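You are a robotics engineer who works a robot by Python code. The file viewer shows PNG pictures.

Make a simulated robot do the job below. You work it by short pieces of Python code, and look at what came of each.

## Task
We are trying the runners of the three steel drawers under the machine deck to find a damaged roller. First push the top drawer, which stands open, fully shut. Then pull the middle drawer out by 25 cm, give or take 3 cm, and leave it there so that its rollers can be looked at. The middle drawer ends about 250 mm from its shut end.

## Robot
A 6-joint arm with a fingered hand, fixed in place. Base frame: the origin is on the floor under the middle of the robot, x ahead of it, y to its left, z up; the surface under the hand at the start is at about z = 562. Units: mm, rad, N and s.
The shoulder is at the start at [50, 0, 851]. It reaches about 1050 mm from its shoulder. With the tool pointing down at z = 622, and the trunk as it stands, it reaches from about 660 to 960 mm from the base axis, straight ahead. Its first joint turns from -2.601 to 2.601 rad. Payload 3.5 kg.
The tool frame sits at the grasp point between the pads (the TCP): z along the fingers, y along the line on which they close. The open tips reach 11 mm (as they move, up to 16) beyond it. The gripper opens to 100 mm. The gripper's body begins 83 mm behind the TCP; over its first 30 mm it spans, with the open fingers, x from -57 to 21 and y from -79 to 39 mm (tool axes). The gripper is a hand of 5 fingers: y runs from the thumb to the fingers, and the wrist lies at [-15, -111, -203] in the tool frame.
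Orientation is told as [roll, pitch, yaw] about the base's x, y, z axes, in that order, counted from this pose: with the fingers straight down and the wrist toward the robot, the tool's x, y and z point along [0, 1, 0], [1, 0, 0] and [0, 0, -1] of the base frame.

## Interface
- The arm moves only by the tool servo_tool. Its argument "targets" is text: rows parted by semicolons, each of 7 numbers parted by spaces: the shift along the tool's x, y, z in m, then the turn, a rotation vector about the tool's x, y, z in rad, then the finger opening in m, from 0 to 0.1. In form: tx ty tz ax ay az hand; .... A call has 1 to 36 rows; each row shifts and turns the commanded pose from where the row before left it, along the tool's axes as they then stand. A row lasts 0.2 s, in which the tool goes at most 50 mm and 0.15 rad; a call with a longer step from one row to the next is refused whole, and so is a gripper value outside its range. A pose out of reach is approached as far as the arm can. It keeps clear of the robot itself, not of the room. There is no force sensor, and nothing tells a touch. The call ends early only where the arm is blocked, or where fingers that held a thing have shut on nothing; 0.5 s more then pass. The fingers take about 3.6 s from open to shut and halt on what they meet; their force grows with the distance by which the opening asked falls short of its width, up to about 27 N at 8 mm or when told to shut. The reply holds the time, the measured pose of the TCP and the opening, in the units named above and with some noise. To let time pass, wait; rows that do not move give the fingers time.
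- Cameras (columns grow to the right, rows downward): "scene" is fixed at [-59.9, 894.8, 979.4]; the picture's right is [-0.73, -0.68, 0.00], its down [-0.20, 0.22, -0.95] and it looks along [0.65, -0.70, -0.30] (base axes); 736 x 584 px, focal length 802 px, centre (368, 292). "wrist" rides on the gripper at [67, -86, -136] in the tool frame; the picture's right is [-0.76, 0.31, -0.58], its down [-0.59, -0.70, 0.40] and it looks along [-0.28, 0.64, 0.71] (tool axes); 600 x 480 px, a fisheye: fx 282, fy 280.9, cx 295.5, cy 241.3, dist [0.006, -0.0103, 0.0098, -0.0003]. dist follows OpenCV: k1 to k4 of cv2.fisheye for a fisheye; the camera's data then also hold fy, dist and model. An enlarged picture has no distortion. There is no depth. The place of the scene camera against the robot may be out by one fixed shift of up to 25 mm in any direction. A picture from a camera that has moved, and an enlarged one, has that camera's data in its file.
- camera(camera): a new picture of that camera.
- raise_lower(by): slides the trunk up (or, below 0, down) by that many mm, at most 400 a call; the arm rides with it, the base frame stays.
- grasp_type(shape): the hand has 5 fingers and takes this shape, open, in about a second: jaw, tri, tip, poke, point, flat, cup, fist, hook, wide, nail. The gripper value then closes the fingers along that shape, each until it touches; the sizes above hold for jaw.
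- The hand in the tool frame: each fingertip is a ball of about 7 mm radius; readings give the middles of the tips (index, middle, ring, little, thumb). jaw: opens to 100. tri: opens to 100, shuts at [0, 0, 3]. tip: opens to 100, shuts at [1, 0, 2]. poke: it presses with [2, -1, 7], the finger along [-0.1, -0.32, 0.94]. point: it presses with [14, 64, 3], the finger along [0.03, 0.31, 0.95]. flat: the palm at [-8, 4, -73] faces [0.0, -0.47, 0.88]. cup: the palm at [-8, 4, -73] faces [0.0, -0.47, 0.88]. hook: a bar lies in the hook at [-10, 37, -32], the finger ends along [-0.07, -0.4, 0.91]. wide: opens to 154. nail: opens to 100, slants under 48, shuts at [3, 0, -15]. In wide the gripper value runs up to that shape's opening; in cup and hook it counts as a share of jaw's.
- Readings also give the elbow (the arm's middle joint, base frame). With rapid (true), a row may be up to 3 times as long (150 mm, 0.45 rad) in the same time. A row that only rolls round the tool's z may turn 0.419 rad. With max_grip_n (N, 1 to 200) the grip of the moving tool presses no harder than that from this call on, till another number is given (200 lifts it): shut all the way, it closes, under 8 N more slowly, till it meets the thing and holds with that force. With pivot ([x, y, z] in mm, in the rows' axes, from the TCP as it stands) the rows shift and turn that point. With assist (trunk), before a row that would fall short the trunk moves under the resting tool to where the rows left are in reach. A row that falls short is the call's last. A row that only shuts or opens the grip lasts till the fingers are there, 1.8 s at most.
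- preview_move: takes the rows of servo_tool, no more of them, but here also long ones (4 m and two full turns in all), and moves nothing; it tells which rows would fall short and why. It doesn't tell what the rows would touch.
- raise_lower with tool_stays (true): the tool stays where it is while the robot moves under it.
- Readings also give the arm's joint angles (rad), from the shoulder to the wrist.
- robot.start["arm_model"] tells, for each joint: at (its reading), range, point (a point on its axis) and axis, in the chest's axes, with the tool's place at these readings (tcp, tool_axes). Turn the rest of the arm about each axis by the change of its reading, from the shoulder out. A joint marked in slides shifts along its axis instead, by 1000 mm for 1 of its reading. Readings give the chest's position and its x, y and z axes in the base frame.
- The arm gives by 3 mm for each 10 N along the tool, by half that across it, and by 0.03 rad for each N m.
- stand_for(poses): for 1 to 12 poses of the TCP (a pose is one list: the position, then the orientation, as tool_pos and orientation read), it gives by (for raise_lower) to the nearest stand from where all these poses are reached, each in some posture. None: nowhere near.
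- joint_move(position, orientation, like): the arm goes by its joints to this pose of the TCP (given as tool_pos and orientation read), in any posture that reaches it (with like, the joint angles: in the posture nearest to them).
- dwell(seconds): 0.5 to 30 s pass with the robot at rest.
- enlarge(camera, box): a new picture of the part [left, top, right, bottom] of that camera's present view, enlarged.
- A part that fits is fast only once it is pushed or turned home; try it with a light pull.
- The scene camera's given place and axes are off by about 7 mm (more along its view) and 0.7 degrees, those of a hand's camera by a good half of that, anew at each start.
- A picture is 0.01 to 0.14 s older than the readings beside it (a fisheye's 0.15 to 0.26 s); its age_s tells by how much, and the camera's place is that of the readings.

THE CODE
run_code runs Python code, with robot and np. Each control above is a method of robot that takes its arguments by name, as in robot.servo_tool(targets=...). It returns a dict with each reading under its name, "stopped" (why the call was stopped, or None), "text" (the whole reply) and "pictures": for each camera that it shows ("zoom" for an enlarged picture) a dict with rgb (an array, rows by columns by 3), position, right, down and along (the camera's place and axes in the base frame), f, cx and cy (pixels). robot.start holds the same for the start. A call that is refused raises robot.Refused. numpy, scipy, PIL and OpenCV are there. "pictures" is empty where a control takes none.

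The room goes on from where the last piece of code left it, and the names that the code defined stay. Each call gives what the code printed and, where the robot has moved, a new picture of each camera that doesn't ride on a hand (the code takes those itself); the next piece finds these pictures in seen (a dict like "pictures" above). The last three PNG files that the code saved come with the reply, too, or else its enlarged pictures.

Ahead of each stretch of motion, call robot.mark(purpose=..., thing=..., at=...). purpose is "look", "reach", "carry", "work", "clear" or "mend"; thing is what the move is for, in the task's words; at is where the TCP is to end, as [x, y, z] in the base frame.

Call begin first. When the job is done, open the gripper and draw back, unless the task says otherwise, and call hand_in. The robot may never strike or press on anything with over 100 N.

Request:
begin()

```text
The code runs in /workdir/runs/start0.
t: 0.0
tool_pos: [622.7, 406.9, 885.1]
orientation: [-0.002, -0.001, 0.001]
width: 99.9
shape: jaw
fingertips: [[6.3, 54.6, 0.7], [-11.1, 57.4, 3.8], [-28.8, 57.2, 0.1], [-43.7, 53.9, -20.8], [0.1, -57.8, 2.7]]
joint angles: [-0.702, 1.944, 0.0, 0.169, -0.403, -1.433, 0.653]
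elbow: [437.8, 332.2, 1052.2]
trunk travel left (down, up): [-346.0, 364.0]
chest position: [-0.3, 1.2, 851.1]
chest axes: [[1.0, 0.0004, 0.0008], [-0.0004, 1.0, -0.0015], [-0.0008, 0.0015, 1.0]]
at 0 s; pictures: scene
```

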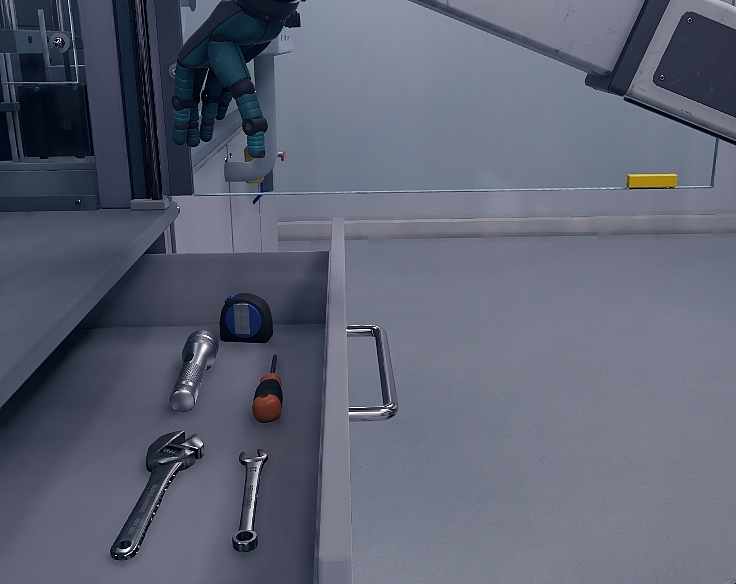

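```python
import json
from PIL import Image
s=robot.start
for k,v in s.items():
    if k!='pictures': print(k, v)
print({k:(v if k!='rgb' else v.shape) for k,v in s['pictures']['scene'].items()})
r=robot.camera(camera='wrist')
p=r['pictures']['wrist']
print({k:(v if k!='rgb' else v.shape) for k,v in p.items()})
w0=p
Image.fromarray(p['rgb']).resize((1200,960),Image.LANCZOS).save('w0.png')
```

```text
stopped None
text t: 0.0
tool_pos: [622.7, 406.9, 885.1]
orientation: [-0.002, -0.001, 0.001]
width: 99.9
shape: jaw
fingertips: [[6.3, 54.6, 0.7], [-11.1, 57.4, 3.8], [-28.8, 57.2, 0.1], [-43.7, 53.9, -20.8], [0.1, -57.8, 2.7]]
joint angles: [-0.702, 1.944, 0.0, 0.169, -0.403, -1.433, 0.653]
elbow: [437.8, 332.2, 1052.2]
trunk travel left (down, up): [-346.0, 364.0]
chest position: [-0.3, 1.2, 851.1]
chest axes: [[1.0, 0.0004, 0.0008], [-0.0004, 1.0, -0.0015], [-0.0008, 0.0015, 1.0]]
t 0.0
tool_pos [622.7, 406.9, 885.1]
orientation [-0.002, -0.001, 0.001]
width 99.9
shape jaw
fingertips [[6.3, 54.6, 0.7], [-11.1, 57.4, 3.8], [-28.8, 57.2, 0.1], [-43.7, 53.9, -20.8], [0.1, -57.8, 2.7]]
joint angles [-0.702, 1.944, 0.0, 0.169, -0.403, -1.433, 0.653]
elbow [437.8, 332.2, 1052.2]
trunk travel left (down, up) [-346.0, 364.0]
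chest position [-0.3, 1.2, 851.1]
chest axes [[1.0, 0.0004, 0.0008], [-0.0004, 1.0, -0.0015], [-0.0008, 0.0015, 1.0]]
arm_model {'at': [-0.70215, 1.9443, 0.0, 0.16895, -0.40265, -1.43344, 0.65206], 'range': [[-2.56563, 2.56563], [0.66323, 2.40855], [0.0, 0.0], [0.0, 0.33161], [-2.86234, 2.86234], [-2.00713, 2.00713], [-3.00197, 3.00197]], 'point': [[50.6, -1.1, -129.7], [50.7, -1.3, 0.3], [306.7, 215.0, 131.8], [441.0, 328.4, 200.8], [441.0, 328.4, 200.8], [512.1, 388.5, 237.3], [551.1, 388.7, 185.3]], 'axis': [[-0.0008, 0.0015, -1.0], [0.6459, -0.7634, -0.0017], [0.0, 0.0, 0.0], [0.7111, 0.6008, 0.3653], [0.7111, 0.6008, 0.3653], [0.4853, -0.7953, 0.3633], [0.6013, 0.002, -0.799]], 'slides': [False, False, False, True, False, False, False], 'tcp': [623.1, 404.0, 34.3], 'tool_axes': [[-0.0005, 1.0, 0.002], [1.0, 0.0005, -0.0007], [-0.0007, 0.002, -1.0]]}
{'position': array([-59.9, 894.8, 979.4]), 'right': array([-0.7318, -0.6815,  0.    ]), 'down': array([-0.2022,  0.2171, -0.955 ]), 'along': array([ 0.6508, -0.6988, -0.2967]), 'f': 802.3, 'cx': 368.0, 'cy': 292.0, 'age_s': 0.115, 'rgb': (584, 736, 3)}
{'position': array([ 535. ,  474. , 1019.5]), 'right': array([ 0.3078, -0.7556,  0.5782]), 'down': array([-0.7011, -0.591 , -0.3991]), 'along': array([ 0.6432, -0.2826, -0.7116]), 'f': 282.0, 'cx': 295.5, 'cy': 241.3, 'fy': 280.9, 'dist': array([ 0.006 , -0.0103,  0.0098, -0.0003]), 'model': 'fisheye', 'age_s': 0.236, 'rgb': (480, 600, 3)}
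at 0 s; pictures: w0.png
```

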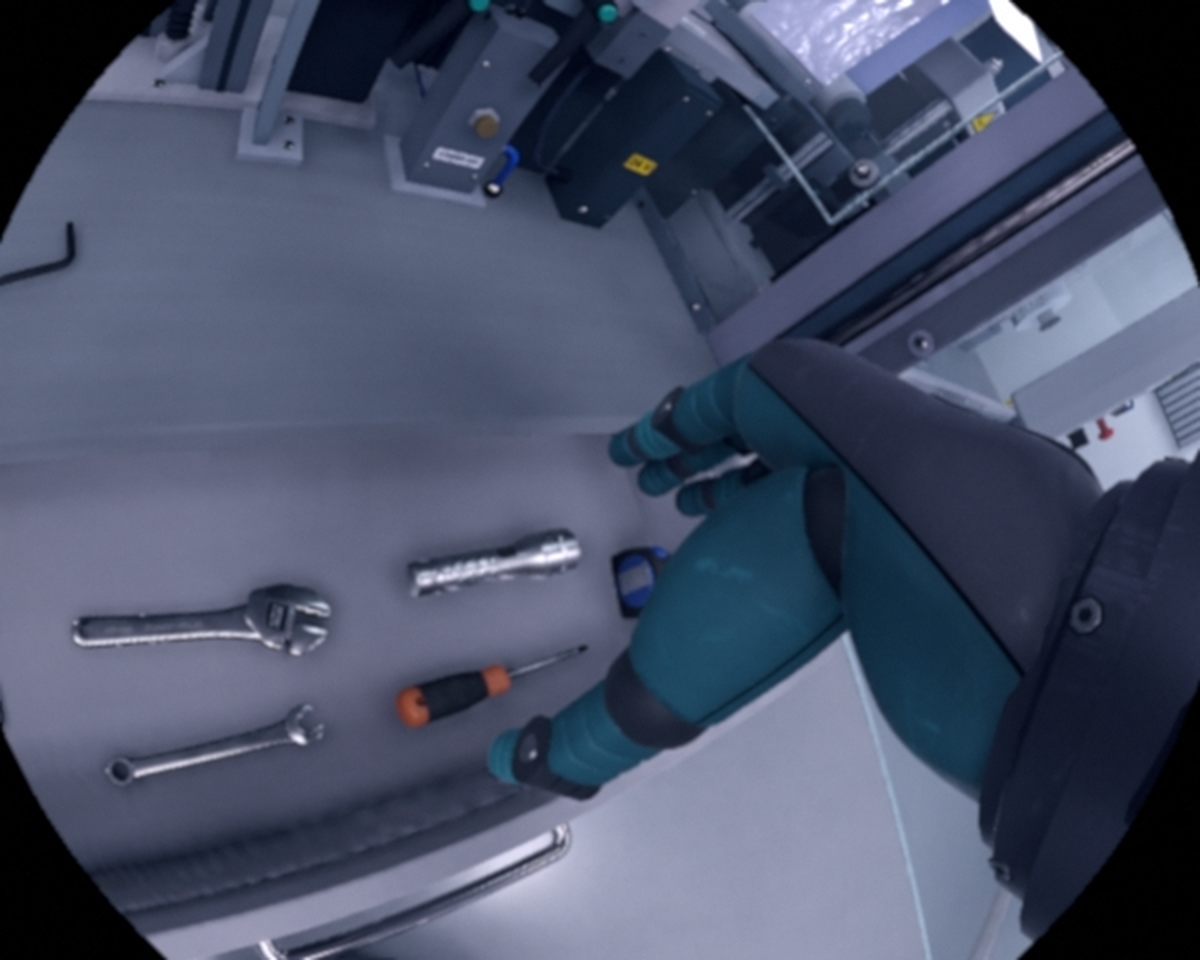

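```python
import cv2
sc0=robot.camera(camera='scene')['pictures']['scene']
Image.fromarray(sc0['rgb']).resize((1472,1168),Image.LANCZOS).save('s0.png')
z1=robot.enlarge(camera='scene',box=[300,300,440,440])['pictures']['zoom']
print({k:(v if k!='rgb' else v.shape) for k,v in z1.items()})
Image.fromarray(z1['rgb']).save('z1.png')
z2=robot.enlarge(camera='wrist',box=[100,330,320,480])['pictures']['zoom']
print({k:(v if k!='rgb' else v.shape) for k,v in z2.items()})
Image.fromarray(z2['rgb']).save('z2.png')
```

```text
{'position': array([-59.9, 894.8, 979.4]), 'right': array([-0.7318, -0.6815,  0.    ]), 'down': array([-0.2022,  0.2171, -0.955 ]), 'along': array([ 0.6508, -0.6988, -0.2967]), 'f': 3346.6, 'cx': 359.7, 'cy': -33.4, 'age_s': 0.115, 'rgb': (584, 736, 3)}
{'position': array([ 535. ,  474. , 1019.5]), 'right': array([ 0.3078, -0.7556,  0.5782]), 'down': array([-0.7011, -0.591 , -0.3991]), 'along': array([ 0.6432, -0.2826, -0.7116]), 'f': 454.2, 'cx': 546.9, 'cy': -109.9, 'age_s': 0.236, 'rgb': (600, 600, 3)}
at 0 s; pictures: s0.png, z1.png, z2.png
```

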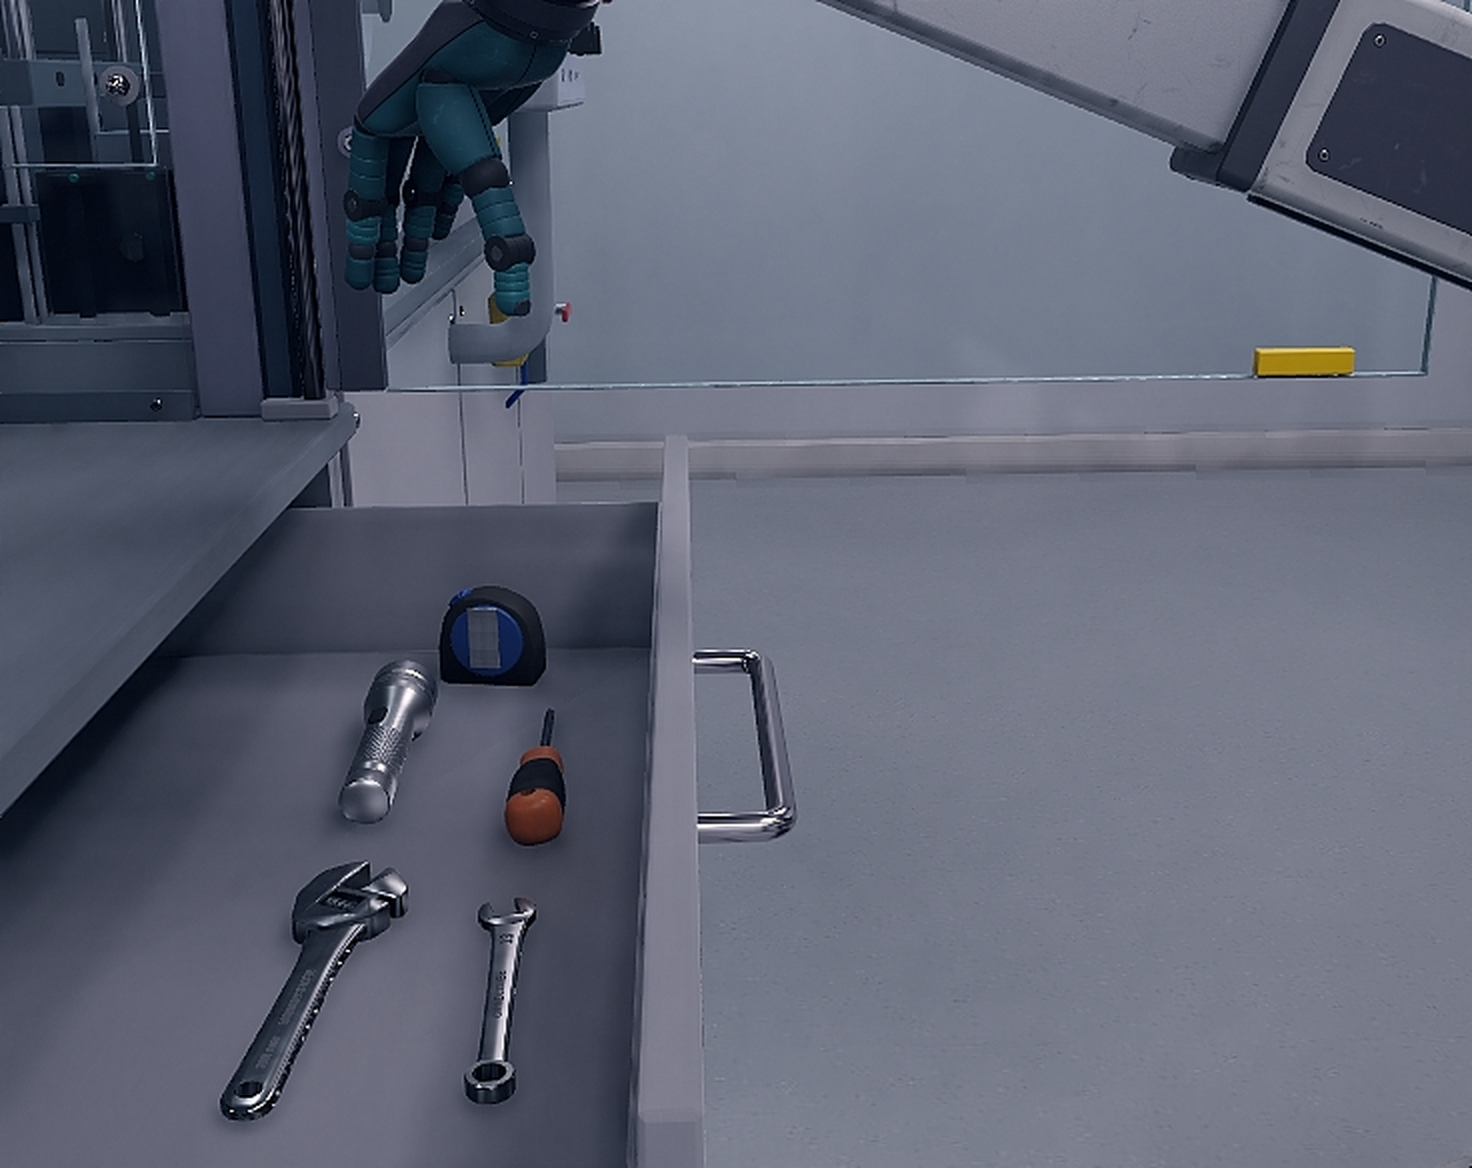

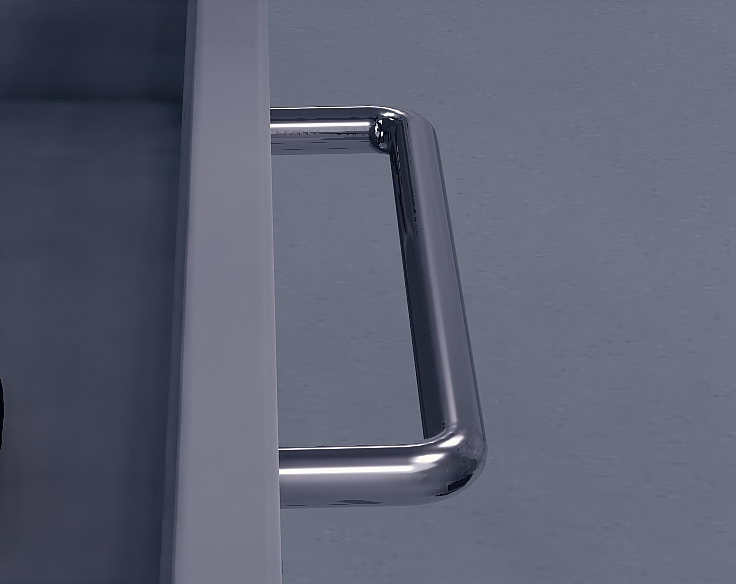

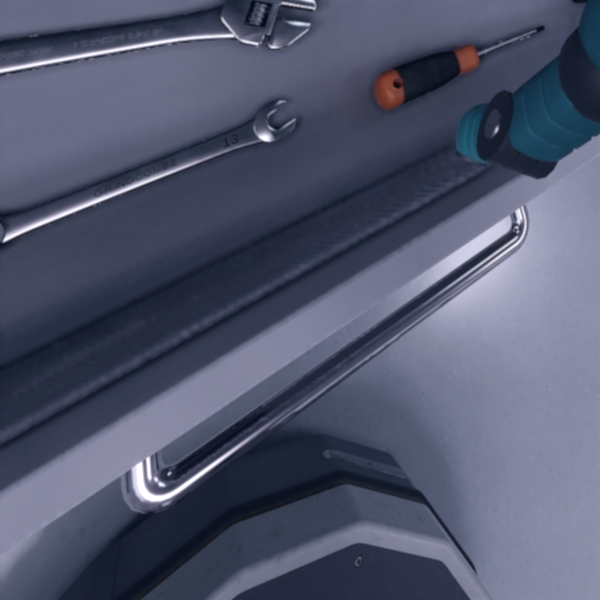

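```python
from scipy.spatial.transform import Rotation as Rot
np.set_printoptions(precision=3,suppress=True)
def ray(p,u,v):
    if p.get('model')=='fisheye':
        K=np.array([[p['f'],0,p['cx']],[0,p['fy'],p['cy']],[0,0,1.]])
        xd=(u-p['cx'])/p['f']; yd=(v-p['cy'])/p['fy']; td=np.hypot(xd,yd); th=td; k=p['dist']
        for i in range(30): th=td/(1+k[0]*th**2+k[1]*th**4+k[2]*th**6+k[3]*th**8)
        c=np.array([np.sin(th)*xd/td,np.sin(th)*yd/td,np.cos(th)])
    else:
        c=np.array([(u-p['cx'])/p['f'],(v-p['cy'])/p['f'],1.])
    d=c[0]*np.array(p['right'])+c[1]*np.array(p['down'])+c[2]*np.array(p['along'])
    return np.array(p['position'],float),d/np.linalg.norm(d)
def proj(p,X):
    d=np.array(X,float)-p['position']; c=np.array([d@p['right'],d@p['down'],d@p['along']])
    if p.get('model')=='fisheye':
        r=np.hypot(c[0],c[1]); th=np.arctan2(r,c[2]); k=p['dist']; td=th*(1+k[0]*th**2+k[1]*th**4+k[2]*th**6+k[3]*th**8)
        return np.array([p['cx']+p['f']*td*c[0]/r,p['cy']+p['fy']*td*c[1]/r])
    return np.array([p['cx']+p['f']*c[0]/c[2],p['cy']+p['f']*c[1]/c[2]])
def tri(*rays):
    A=np.zeros((3,3));b=np.zeros(3)
    for o,d in rays:
        M=np.eye(3)-np.outer(d,d);A+=M;b+=M@o
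    X=np.linalg.solve(A,b)
    return X,[round(float(np.linalg.norm(np.cross(X-o,d))),1) for o,d in rays]
def onz(r,z):
    o,d=r; return o+d*(z-o[2])/d[2]
R0=np.array([[0,1,0],[1,0,0],[0,0,-1.]]).T
def Rof(o): return Rot.from_euler('xyz',o).as_matrix()@R0
def ori(R): return Rot.from_matrix(R@R0.T).as_euler('xyz')
print('far corner',tri(ray(z1,408,133),ray(z2,518,236)))
print('near corner',tri(ray(z1,452,468),ray(z2,150,497)))
print('ring',tri(ray(sc0,490/2,1075/2),ray(w0,121/2,770/2)))
print('sd tip',tri(ray(sc0,550/2,712/2),ray(w0,586/2,648/2)))
print('adj hole',tri(ray(sc0,248/2,1088/2),ray(w0,86/2,631/2)))
R=Rof(s['orientation']);P=np.array(s['tool_pos'])
for f in s['fingertips']:
    X=P+R@np.array(f); print(X,proj(sc0,X)*2,proj(w0,X)*2)
```

```text
far corner (array([562.769, 217.235, 638.347]), [8.9, 8.9])
near corner (array([405.974, 376.506, 638.724]), [9.6, 9.6])
ring (array([453.382, 521.558, 553.574]), [10.6, 10.6])
sd tip (array([769.264, 212.13 , 551.362]), [9.0, 9.0])
adj hole (array([524.019, 600.089, 555.433]), [9.7, 9.7])
[677.294 413.253 884.442] [334.482 274.423] [622.909 455.329]
[680.115 395.85  881.38 ] [359.739 277.134] [653.702 481.476]
[679.929 378.157 885.115] [387.029 267.472] [692.571 504.897]
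[676.623 363.296 906.041] [410.914 226.749] [757.087 513.241]
[564.903 406.937 882.342] [478.152 295.546] [517.347 759.817]
at 0 s; pictures: none, as the robot has not moved
```

```python
z3=robot.enlarge(camera='scene',box=[150,60,300,180])['pictures']['zoom']
z4=robot.enlarge(camera='scene',box=[110,180,360,340])['pictures']['zoom']
z5=robot.enlarge(camera='wrist',box=[200,180,400,420])['pictures']['zoom']
def draw(p,pts,name,rad=None,scale=1):
    im=np.ascontiguousarray(p['rgb']).copy()
    if scale!=1: im=cv2.resize(im,None,fx=scale,fy=scale,interpolation=cv2.INTER_CUBIC)
    for X in pts:
        u=proj(p,X)*scale
        r=3 if rad is None else int(rad*p['f']*scale/np.linalg.norm(np.array(X)-p['position']))
        cv2.circle(im,(int(round(u[0])),int(round(u[1]))),r,(255,60,0),1)
    Image.fromarray(im).save(name)
tips0=[P+R@np.array(f) for f in s['fingertips']]
draw(z3,tips0,'z3.png',7);draw(z4,[],'z4.png');draw(z5,tips0,'z5.png',7)
print([proj(z3,X) for X in tips0]);print([proj(z5,X) for X in tips0])
```

```text
[array([ 86.931, 375.84 ]), array([148.384, 382.435]), array([214.786, 358.927]), array([272.904, 259.841]), array([436.507, 427.236])]
[array([320.466, 108.601]), array([353.005, 136.21 ]), array([394.754, 161.169]), array([466.612, 170.685]), array([202.171, 457.556])]
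at 0 s; pictures: z3.png, z4.png, z5.png
```

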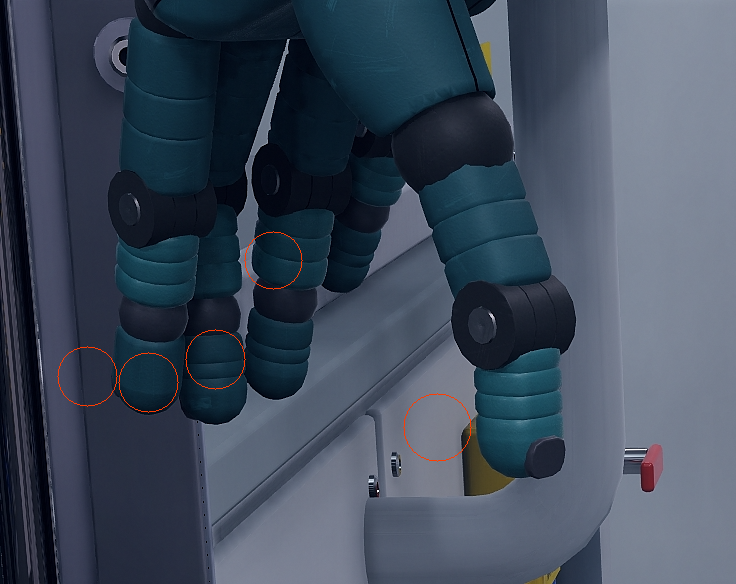

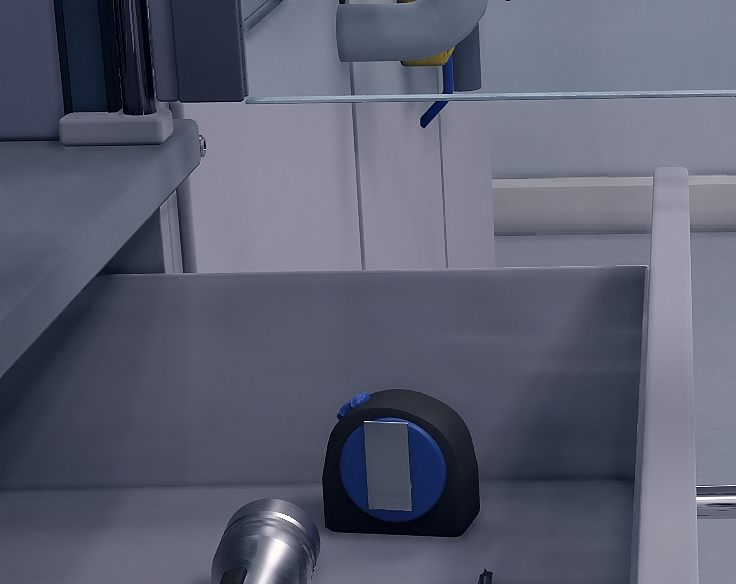

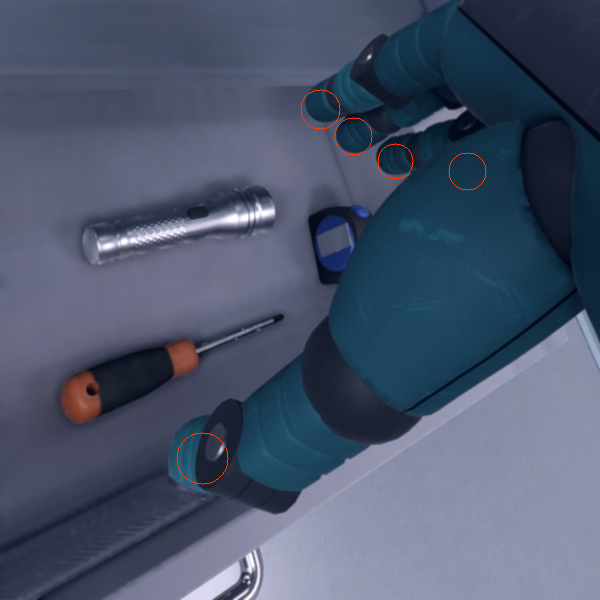

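```python
from scipy.optimize import least_squares
def corr(p,x):
    q=dict(p);M=Rot.from_rotvec(x[3:6]).as_matrix()
    q['position']=np.array(p['position'])+x[:3]
    for k in('right','down','along'):q[k]=M@np.array(p[k])
    return q
def corrw(p,x):
    C=np.array([p['right'],p['down'],p['along']]).T
    return corr(p,np.r_[C@x[:3],C@x[3:6]])
obs_tip=[(148,383),(214,392),(277,368),(342,264),(515,438)]
obs_tipw=[(321,107),(353,137),(396,161),None,(194,461)]
pairs=[((z1,408,133),(z2,518,236)),((z1,452,468),(z2,150,497)),((sc0,245,537.5),(w0,60.3,384.8)),((sc0,275,356),(z5,282,317)),((sc0,124,544),(w0,43,315.3)),((sc0,263.5,396),(z5,92,390))]
def res(x):
    r=list(x[:3]/14)+list(x[3:6]/0.009)+list(x[6:9]/3)+list(x[9:12]/0.006)
    for X,o in zip(tips0,obs_tip): r+=list((proj(corr(z3,x[:6]),X)-o)/6)
    for X,o in zip(tips0,obs_tipw):
        if o: r+=list((proj(corrw(z5,x[6:]),X)-o)/4)
    for a,b in pairs:
        o1,d1=ray(corr(a[0],x[:6]),a[1],a[2]);o2,d2=ray(corrw(b[0],x[6:]),b[1],b[2])
        nn=np.cross(d1,d2);r.append((o1-o2)@nn/np.linalg.norm(nn)/1.5)
    return np.array(r)
sol=least_squares(res,np.zeros(12),x_scale=[1,1,1,.001,.001,.001]*2);xs=sol.x[:6];xw=sol.x[6:]
print(sol.x,sol.fun)
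S=lambda p:corr(p,xs);W=lambda p:corrw(p,xw)
pts=[tri(ray(S(a[0]),a[1],a[2]),ray(W(b[0]),b[1],b[2])) for a,b in pairs]
for q in pts:print(q)
# directions of horizontal edges
def hd(p,a,b,z):
    A=onz(ray(p,*a),z);B=onz(ray(p,*b),z);d=B-A;return A,B,np.degrees(np.arctan2(d[1],d[0]))
print('front top edge',hd(S(sc0),(701/2,1112/2),(688/2,436/2),730))
print('side top edge',hd(S(z4),(645,266),(105,274),680))
print('deck top edge',hd(S(z4),(0,322),(180,135),760))
print('deck low edge',hd(S(sc0),(0,815/2),(290/2,508/2),740))
print('handle',hd(W(z2),(150,497),(518,236),638))
print('front top edge w',hd(W(z2),(0,553),(600,150),730))
print('front top edge w in',hd(W(z2),(0,447),(490,168),730))
```

```text
[22.416  2.185  0.026  0.007 -0.005 -0.002  0.939 -0.181  1.429 -0.002
 -0.002 -0.007] [ 1.601  0.156  0.002  0.741 -0.559 -0.191  0.313 -0.06   0.476 -0.317
 -0.331 -1.113  0.735  0.344 -0.058 -0.148  0.493 -0.237 -0.679  0.238
 -0.079 -0.511 -0.414  0.252 -0.243 -0.247 -0.519  0.105  0.567 -0.35
 -0.497 -0.354 -0.622  0.064  0.33   0.386]
(array([567.238, 229.567, 647.968]), [0.4, 0.4])
(array([415.089, 383.215, 647.311]), [0.3, 0.3])
(array([460.114, 525.934, 562.922]), [0.5, 0.5])
(array([769.28 , 223.551, 561.36 ]), [0.0, 0.0])
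(array([528.754, 603.341, 564.138]), [0.2, 0.2])
(array([632.651, 357.244, 588.299]), [0.3, 0.3])
front top edge (array([207.971, 648.595, 730.   ]), array([784.275,  66.853, 730.   ]), np.float64(-45.26904128270313))
side top edge (array([799.931,  84.041, 680.   ]), array([994.95 , 275.258, 680.   ]), np.float64(44.43591082742782))
deck top edge (array([688.943, 501.873, 760.   ]), array([923.385, 271.203, 760.   ]), np.float64(-44.535291789006685))
deck low edge (array([494.316, 700.82 , 740.   ]), array([788.183, 400.645, 740.   ]), np.float64(-45.60839559546569))
handle (array([412.24 , 381.191, 638.   ]), array([568.268, 223.408, 638.   ]), np.float64(-45.320275145495806))
front top edge w (array([425.919, 437.238, 730.   ]), array([628.341, 237.068, 730.   ]), np.float64(-44.67966535840793))
front top edge w in (array([445.503, 456.715, 730.   ]), array([585.172, 317.521, 730.   ]), np.float64(-44.90231217497031))
at 0 s; pictures: none, as the robot has not moved
```

```python
ang=np.radians(44.9)
n=np.array([np.cos(ang),np.sin(ang),0]);t=np.array([-np.sin(ang),np.cos(ang),0]);ez=np.array([0,0,1.])
F=np.array([n,t,ez])
D=lambda X:F@np.array(X,float)
B=lambda *a:F.T@np.array(a,float).ravel()
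for q in pts[:2]:print(D(q[0]))
def edge(*rays):
    # line along t : intersect in n-z plane
    rr=[]
    for o,d in rays:
        o=D(o);d=D(d);o[1]=0;d[1]=0;rr.append((o,d/np.linalg.norm(d)))
    return tri(*rr)
def onp(r,i,val):
    o,d=D(r[0]),D(r[1]);return o+d*(val-o[i])/d[i]
print('cam',D(S(sc0)['position']),'wrist',D(W(w0)['position']),'tcp',D(P))
print('deck top edge',edge(ray(S(z4),0,322),ray(W(z5),100,73)))
print('deck low edge',edge(ray(S(z4),0,375),ray(W(z5),100,90)))
for u,v in[(701/2,1112/2),(688/2,436/2),(641/2,1110/2),(665/2,436/2)]:
    print([onp(ray(S(sc0),u,v),2,z) for z in(700,730,760)])
for u,v in[(0,553),(600,150),(0,447),(490,168)]:
    print([onp(ray(W(z2),u,v),2,z) for z in(700,730,760)])
print('far floor corner',onp(ray(S(z4),634,480),2,560))
for tt in (-480,-500,-520):
  print(tt,[onp(ray(S(z4),u,v),1,tt) for u,v in[(163,250),(180,250),(194,250),(688,170),(653,170),(645,266),(197,125)]])
print('base',[onp(ray(W(z2),325,435),2,z) for z in(0,100,200,300)])
```

```text
[ 563.843 -237.786  647.968]
[564.524 -21.553 647.311]
cam [606.605 661.829 979.426] wrist [ 713.781  -43.543 1019.099] tcp [ 728.302 -151.323  885.1  ]
deck top edge (array([859.531,   0.   , 743.922]), [0.0, 0.0])
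deck low edge (array([857.082,   0.   , 728.024]), [0.0, 0.0])
[array([604.962, 270.624, 700.   ]), array([605.139, 312.625, 730.   ]), array([605.315, 354.626, 760.   ])]
[array([ 602.256, -646.733,  700.   ]), array([ 602.723, -506.242,  730.   ]), array([ 603.19 , -365.751,  760.   ])]
[array([622.051, 268.886, 700.   ]), array([620.392, 311.074, 730.   ]), array([618.734, 353.261, 760.   ])]
[array([ 621.342, -648.149,  700.   ]), array([ 619.76 , -507.506,  730.   ]), array([ 618.178, -366.863,  760.   ])]
[array([599.594,  14.529, 700.   ]), array([610.329,   9.069, 730.   ]), array([621.065,   3.61 , 760.   ])]
[array([ 601.899, -299.684,  700.   ]), array([ 612.418, -275.603,  730.   ]), array([ 622.936, -251.522,  760.   ])]
[array([630.081,  14.498, 700.   ]), array([637.95 ,   9.041, 730.   ]), array([645.819,   3.585, 760.   ])]
[array([ 630.832, -203.149,  700.   ]), array([ 638.63 , -188.143,  730.   ]), array([ 646.428, -173.138,  760.   ])]
far floor corner [ 634.621 -518.174  560.   ]
-480 [array([ 862.789, -480.   ,  698.706]), array([ 854.474, -480.   ,  698.563]), array([ 847.623, -480.   ,  698.446]), array([ 603.289, -480.   ,  734.785]), array([ 620.496, -480.   ,  735.057]), array([ 625.529, -480.   ,  686.445]), array([ 841.246, -480.   ,  760.819])]
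-500 [array([ 867.276, -500.   ,  693.789]), array([ 858.816, -500.   ,  693.644]), array([ 851.845, -500.   ,  693.525]), array([ 603.231, -500.   ,  730.5  ]), array([ 620.739, -500.   ,  730.777]), array([ 625.86 , -500.   ,  681.313]), array([ 845.356, -500.   ,  756.99 ])]
-520 [array([ 871.764, -520.   ,  688.872]), array([ 863.158, -520.   ,  688.724]), array([ 856.067, -520.   ,  688.603]), array([ 603.173, -520.   ,  726.214]), array([ 620.982, -520.   ,  726.497]), array([ 626.192, -520.   ,  676.182]), array([ 849.465, -520.   ,  753.161])]
base [array([ 232.7  , -180.275,    0.   ]), array([ 279.907, -166.858,  100.   ]), array([ 327.113, -153.441,  200.   ]), array([ 374.32 , -140.024,  300.   ])]
at 0 s; pictures: none, as the robot has not moved
```

```python
def show(r):
    global cur
    cur=r
    print('t',r['t'],'stopped',r['stopped'],'D',D(r['tool_pos']),'ori',r['orientation'],'w',r['width'])
    print(' tips',r['fingertips']);print(' q',r['joint angles'],'chest',r['chest position'])
robot.mark(purpose='reach',thing='top drawer front',at=[float(v) for v in B(510,-295,610)])
r=robot.grasp_type(shape='hook');show(r)
r=robot.raise_lower(by=140,tool_stays=True);show(r)
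zh=robot.enlarge(camera='scene',box=[130,0,350,175])['pictures']['zoom']
def tipsof(r):
    return [np.array(r['tool_pos'])+Rof(r['orientation'])@np.array(f) for f in r['fingertips']]
draw(S(zh),tipsof(r),'zh.png',7)
w1=robot.camera(camera='wrist')['pictures']['wrist']
draw(W(w1),tipsof(r),'w1.png',None,2)
```

```text
t 1.6 stopped None D [ 728.373 -151.535  884.9  ] ori [-0.002, -0.001, -0.001] w 40.0
 tips [[7.9, 44.4, -8.3], [-10.4, 49.8, -2.0], [-28.9, 42.3, -8.1], [-47.8, 34.1, -21.8], [49.9, 47.9, -41.5]]
 q [-0.703, 1.944, 0.0, 0.169, -0.405, -1.433, 0.653] chest [-0.3, 1.2, 851.1]
t 4.2 stopped None D [ 728.089 -150.687  883.6  ] ori [-0.002, -0.001, 0.001] w 39.6
 tips [[8.7, 40.7, -8.2], [-10.9, 45.2, -2.5], [-28.0, 39.8, -9.1], [-47.6, 28.6, -22.6], [49.3, 47.2, -40.1]]
 q [-0.702, 1.731, 0.0, 0.133, -0.424, -1.239, 0.738] chest [-0.6, 0.7, 988.5]
at 4 s; pictures: scene, zh.png, w1.png
```

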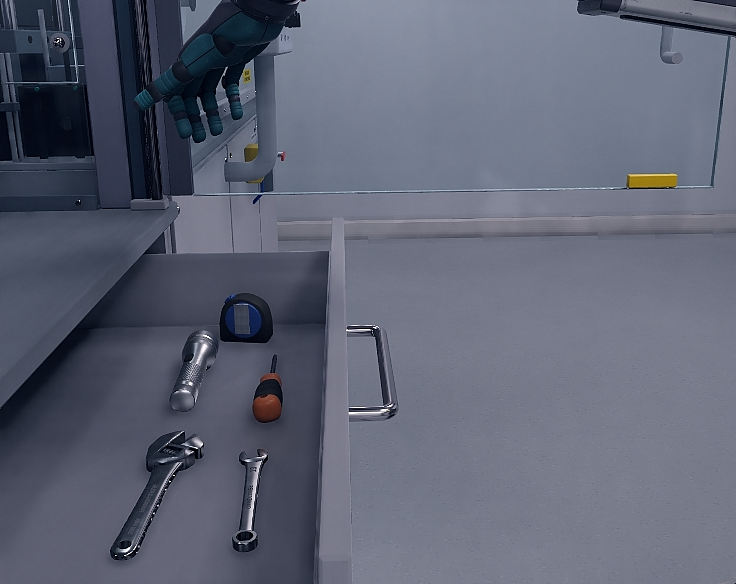

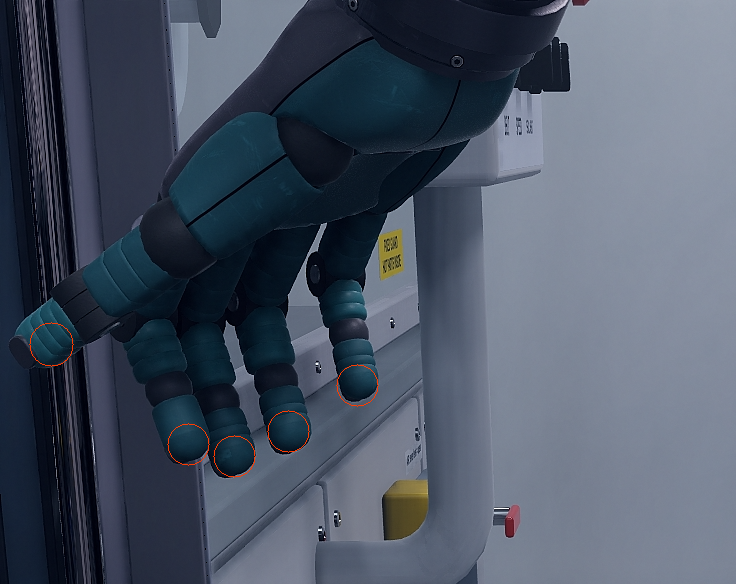

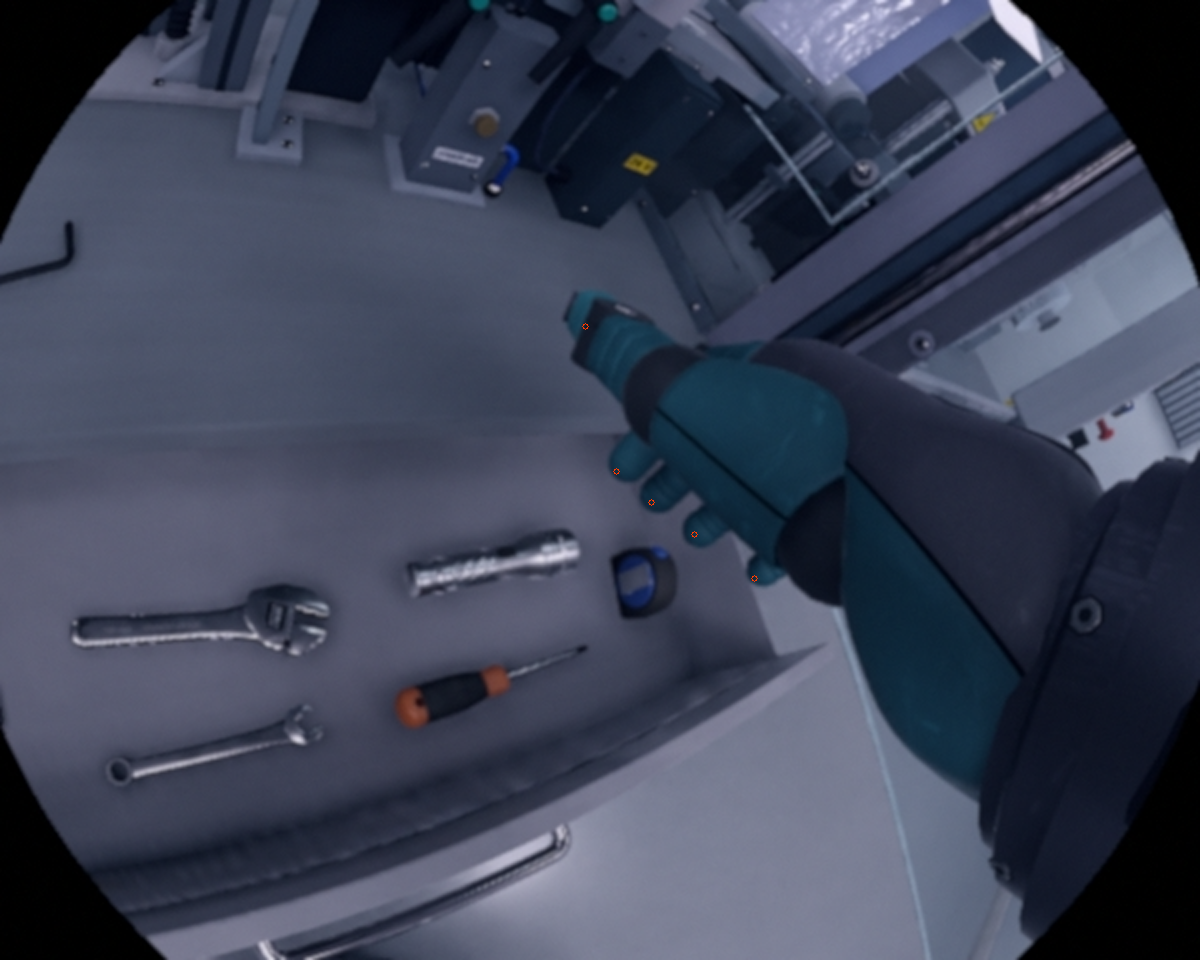

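```python
from scipy.interpolate import CubicSpline, PchipInterpolator
print('front far top corner',[D(tri(ray(S(z4),688,170),ray(W(w1),826/2,647/2))[0])])
def Rd(pitch,yaw=0,roll=0): return Rof([roll,pitch,ang+yaw])
def wristinfo(Pb,Rb,sh):
    w=Pb+Rb@np.array([-15,-111,-203.]);d=w-np.array([50,0,sh]);L=np.linalg.norm(d)
    ax=Rb@np.array([0,.6,.8])
    return round(L),round(np.degrees(np.arcsin(d[2]/L)),1),round(np.degrees(np.arccos(ax@d/L)),1)
def rows(poses,P0,R_0,g=0.1):
    out=[];Pc,Rc=np.array(P0,float),R_0
    for i,(Pn,Rn) in enumerate(poses):
        d=Rc.T@(Pn-Pc)/1000;a=Rot.from_matrix(Rc.T@Rn).as_rotvec()
        gg=g[i] if hasattr(g,'__len__') else g
        out.append(' '.join('%.5f'%v for v in list(d)+list(a)+[gg]));Pc,Rc=Pn,Rn
    return '; '.join(out)
def bez(C,N,ease=True):
    from math import comb
    C=np.array(C,float);k=len(C)-1;out=[]
    for i in range(1,N+1):
        u=i/N
        if ease:u=0.25*u+0.75*(1-np.cos(np.pi*u))/2
        out.append(sum(comb(k,j)*u**j*(1-u)**(k-j)*C[j] for j in range(k+1)))
    return out
def toposes(L): return [(B(v[:3]),Rd(v[3],v[4])) for v in L]
Pc=np.array(cur['tool_pos']);Rc=Rof(cur['orientation'])
d0=D(Pc)
L=bez([[*d0,0,-ang],[610,-270,870,0.05,-0.5],[505,-365,830,0.1,-0.05],[520,-345,700,0.0,0],[520,-320,605,-0.2,0]],18)
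ps=toposes(L)
for v,(a,b) in zip(L,ps):print(v,wristinfo(a,b,988.5),'tip',D(a+b@np.array([-10,45,4])),'knuckle',D(a+b@np.array([-10,71,-38])))
print(robot.preview_move(targets=rows(ps,Pc,Rc))['text'])
```

```text
front far top corner [array([ 610.078, -570.639,  711.786])]
[ 718.871 -159.976  882.472    0.004   -0.761] (604, np.float64(9.3), np.float64(70.4)) tip [ 744.547 -198.242  878.296] knuckle [ 763.492 -216.287  920.194]
[ 704.538 -174.321  880.425    0.01    -0.724] (591, np.float64(9.4), np.float64(69.2)) tip [ 731.587 -211.599  875.975] knuckle [ 751.375 -229.102  917.713]
[ 685.654 -193.05   877.078    0.018   -0.673] (574, np.float64(9.4), np.float64(67.8)) tip [ 714.56  -228.86   872.272] knuckle [ 735.483 -245.526  913.799]
[ 663.174 -215.094  871.884    0.027   -0.607] (556, np.float64(9.2), np.float64(66.3)) tip [ 694.334 -248.901  866.672] knuckle [ 716.614 -264.369  907.955]
[ 638.446 -239.015  864.164    0.036   -0.529] (538, np.float64(8.8), np.float64(64.8)) tip [ 672.096 -270.274  858.548] knuckle [ 695.831 -284.151  899.586]
[ 613.114 -263.116  853.209    0.043   -0.443] (523, np.float64(7.9), np.float64(63.6)) tip [ 649.282 -291.356  847.264] knuckle [ 674.391 -303.276  888.098]
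[ 588.924 -285.633  838.435    0.047   -0.355] (511, np.float64(6.5), np.float64(62.6)) tip [ 627.426 -310.555  832.317] knuckle [ 653.638 -320.262  873.044]
[ 567.459 -304.99   819.566    0.046   -0.269] (503, np.float64(4.4), np.float64(61.5)) tip [ 607.954 -326.542  813.514] knuckle [ 634.841 -333.964  854.282]
[ 549.881 -320.043  796.787    0.037   -0.193] (497, np.float64(1.8), np.float64(60.1)) tip [ 591.954 -338.442  791.103] knuckle [ 619.    -343.72   832.099]
[ 536.742 -330.256  770.814    0.022   -0.129] (493, np.float64(-1.4), np.float64(58.2)) tip [ 579.987 -345.942  765.833] knuckle [ 606.674 -349.4    807.256]
[ 527.941 -335.75   742.844   -0.001   -0.08 ] (490, np.float64(-5.0), np.float64(55.6)) tip [ 572.007 -349.299  738.896] knuckle [ 597.877 -351.364  780.926]
[ 522.824 -337.222  714.402   -0.03    -0.045] (489, np.float64(-8.8), np.float64(52.6)) tip [ 567.431 -349.235  711.765] knuckle [ 592.124 -350.344  754.532]
[ 520.407 -335.74   687.095   -0.063   -0.023] (489, np.float64(-12.5), np.float64(49.2)) tip [ 565.332 -346.759  685.956] knuckle [ 588.611 -347.286  729.52 ]
[ 519.639 -332.503  662.37    -0.098   -0.01 ] (490, np.float64(-16.0), np.float64(46.0)) tip [ 564.713 -342.949  662.801] knuckle [ 586.469 -343.165  707.147]
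[ 519.642 -328.61   641.324   -0.132   -0.004] (491, np.float64(-19.1), np.float64(43.1)) tip [ 564.742 -338.77   643.267] knuckle [ 585.002 -338.842  688.317]
[ 519.839 -324.908  624.62    -0.161   -0.001] (493, np.float64(-21.6), np.float64(40.9)) tip [ 564.888 -334.95   627.896] knuckle [ 583.808 -334.968  673.525]
[ 519.969 -321.944  612.52    -0.185   -0.   ] (494, np.float64(-23.5), np.float64(39.3)) tip [ 564.938 -331.949  616.846] knuckle [ 582.789 -331.952  662.904]
[ 520.  -320.   605.    -0.2    0. ] (495, np.float64(-24.7), np.float64(38.4)) tip [ 564.898 -330.     610.02 ] knuckle [ 582.035 -330.     656.348]
every row is in reach
fingertips at the last pose, as now bent (base frame): [[616.0, 172.0, 622.0], [633.0, 162.0, 617.0], [640.0, 145.0, 622.0], [645.0, 122.0, 634.0], [586.0, 202.0, 654.0]]
at 4 s; pictures: scene
```

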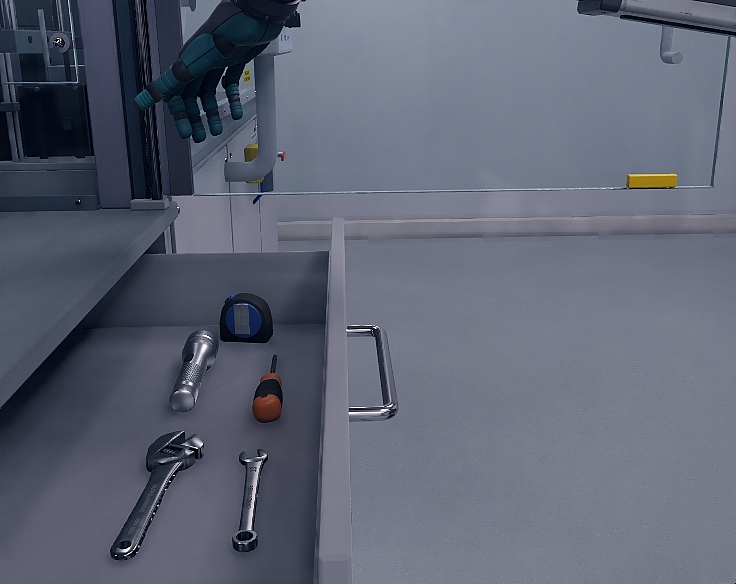

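```python
robot.mark(purpose='reach',thing='top drawer front',at=[float(v) for v in ps[-1][0]])
r=robot.servo_tool(targets=rows(ps,Pc,Rc));show(r)
Pc,Rc=ps[-1]
zh=robot.enlarge(camera='scene',box=[310,200,480,350])['pictures']['zoom']
draw(S(zh),tipsof(r),'zh.png',7)
w2=robot.camera(camera='wrist')['pictures']['wrist']
draw(W(w2),tipsof(r),'w2.png',None,2)
```

```text
t 8.3 stopped None D [ 518.303 -319.84   605.2  ] ori [-0.001, -0.198, 0.782] w 39.6
 tips [[8.7, 40.7, -8.2], [-10.9, 45.2, -2.5], [-28.0, 39.8, -9.1], [-47.6, 28.6, -22.6], [49.3, 47.2, -40.1]]
 q [-0.051, 1.141, 0.0, 0.014, 0.93, -0.67, -1.347] chest [-0.7, 1.6, 988.4]
at 8 s; pictures: scene, zh.png, w2.png
```

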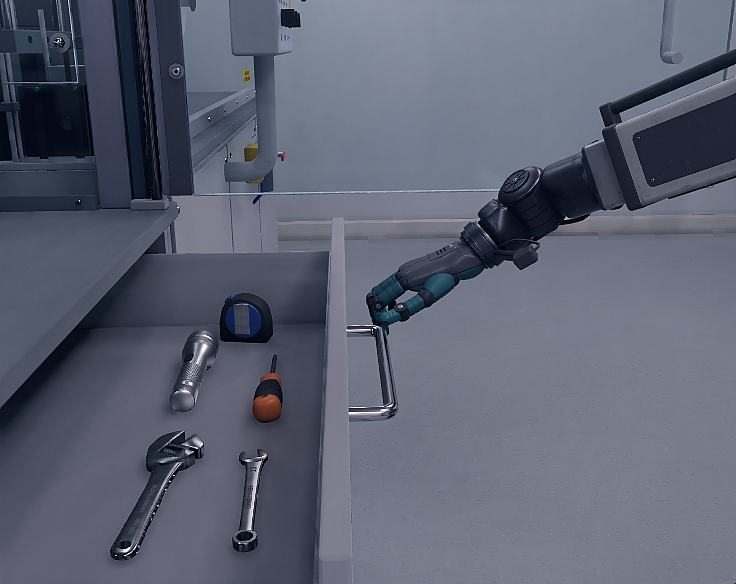

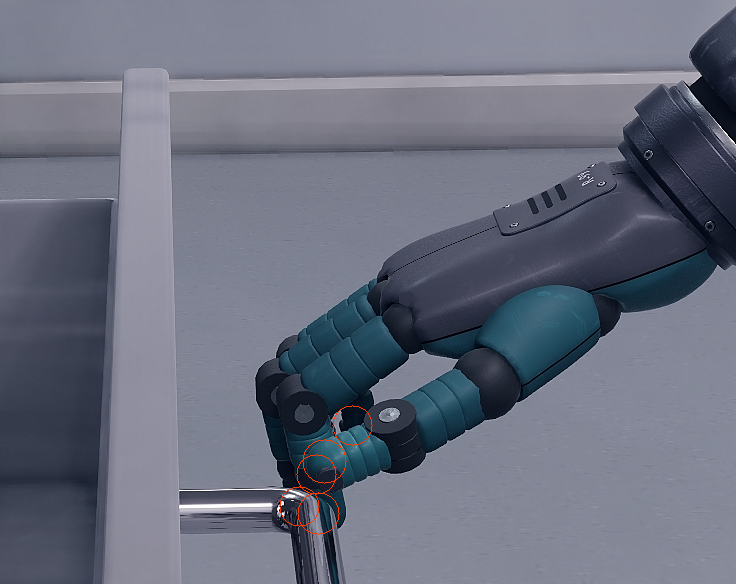

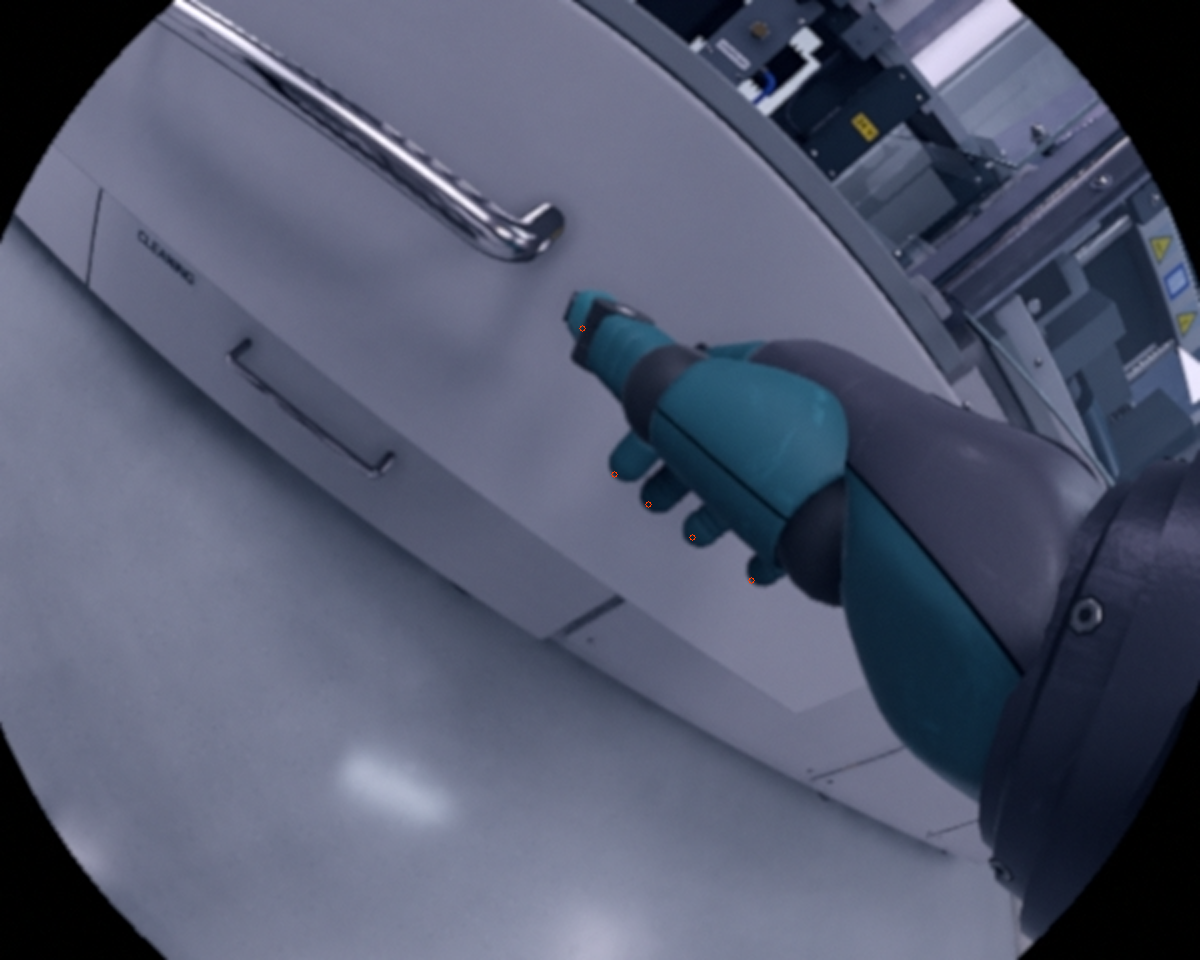

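```python
z6=robot.enlarge(camera='wrist',box=[95,145,225,260])['pictures']['zoom']
Image.fromarray(z6['rgb']).save('z6.png')
print('wrist cam',D(W(w2)['position']))
print('top far corner',[D(tri(ray(S(z1),408,133),ray(W(z2),518,236),ray(W(w2),520/2,245/2))[0])],tri(ray(S(z1),408,133),ray(W(z2),518,236),ray(W(w2),520/2,245/2))[1])
print('front low corner',onp(ray(W(w2),797/2,712/2),0,604))
for nn in(810,830,850):
    print(nn,[onp(ray(W(w2),u/2,v/2),0,nn) for u,v in[(230,359),(376,474)]],[onp(ray(W(w2),u/2,v/2),0,nn+40) for u,v in[(88,286),(543,640)]])
print('knuckle',onp(ray(S(zh),256,385),1,-330),'front',onp(ray(S(zh),177,385),2,715))
```

```text
wrist cam [ 410.18  -254.08   721.671]
top far corner [array([ 565.625, -237.857,  652.174])] [4.3, 2.1, 6.0]
front low corner [ 604.    -547.893  532.482]
810 [array([810.   , -30.009, 255.44 ]), array([ 810.   , -239.809,  256.717])] [array([850.   , 277.398, 125.608]), array([ 850.   , -552.861,  126.539])]
830 [array([830.   , -18.8  , 232.118]), array([ 830.   , -239.095,  233.459])] [array([870.   , 301.566,  98.503]), array([ 870.   , -566.448,   99.476])]
850 [array([850.   ,  -7.592, 208.796]), array([ 850.   , -238.381,  210.201])] [array([890.   , 325.734,  71.398]), array([ 890.   , -580.035,   72.414])]
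knuckle [ 576.278 -330.     660.188] front [ 603.306 -161.042  715.   ]
at 8 s; pictures: z6.png
```

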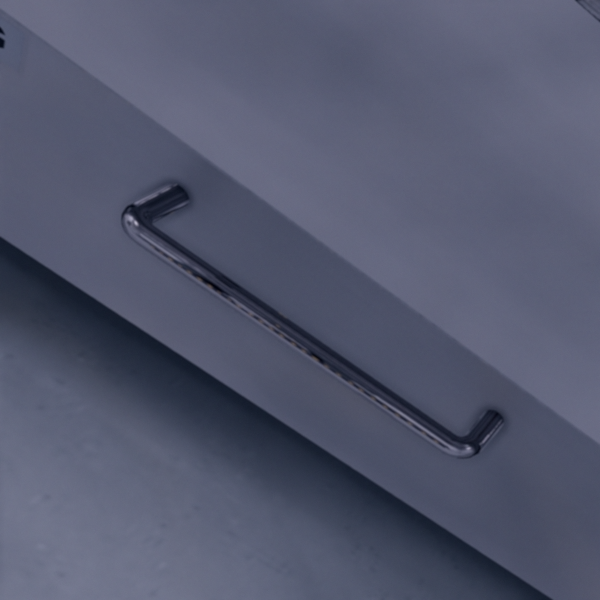

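```python
robot.mark(purpose='work',thing='top drawer',at=[float(v) for v in B(806,-320,605)])
L=bez([[520,-320,605,-0.2,0],[790,-320,605,-0.2,0]],20);ps=toposes(L)
pv=robot.preview_move(targets=rows(ps,Pc,Rc))['text'];print(pv)
assert 'every row is in reach' in pv
r=robot.servo_tool(targets=rows(ps,Pc,Rc));show(r)
Pc,Rc=ps[-1]
sc3=robot.camera(camera='scene')['pictures']['scene']
z7=robot.enlarge(camera='scene',box=[0,280,300,584])['pictures']['zoom']
draw(S(z7),tipsof(r),'z7.png',7)
w3=robot.camera(camera='wrist')['pictures']['wrist']
draw(W(w3),tipsof(r),'w3.png',None,2)
```

```text
every row is in reach
fingertips at the last pose, as now bent (base frame): [[807.0, 363.0, 623.0], [824.0, 353.0, 617.0], [831.0, 336.0, 622.0], [836.0, 313.0, 634.0], [777.0, 392.0, 654.0]]
t 13.3 stopped None D [ 789.338 -320.144  606.2  ] ori [-0.001, -0.198, 0.782] w 39.6
 tips [[8.7, 40.7, -8.2], [-9.5, 45.1, -3.3], [-28.0, 39.8, -9.1], [-47.6, 28.6, -22.6], [49.3, 47.2, -40.1]]
 q [-0.321, 1.274, 0.0, 0.225, 0.648, -0.583, -0.881] chest [-0.3, 2.0, 988.4]
at 13 s; pictures: scene, z7.png, w3.png
```

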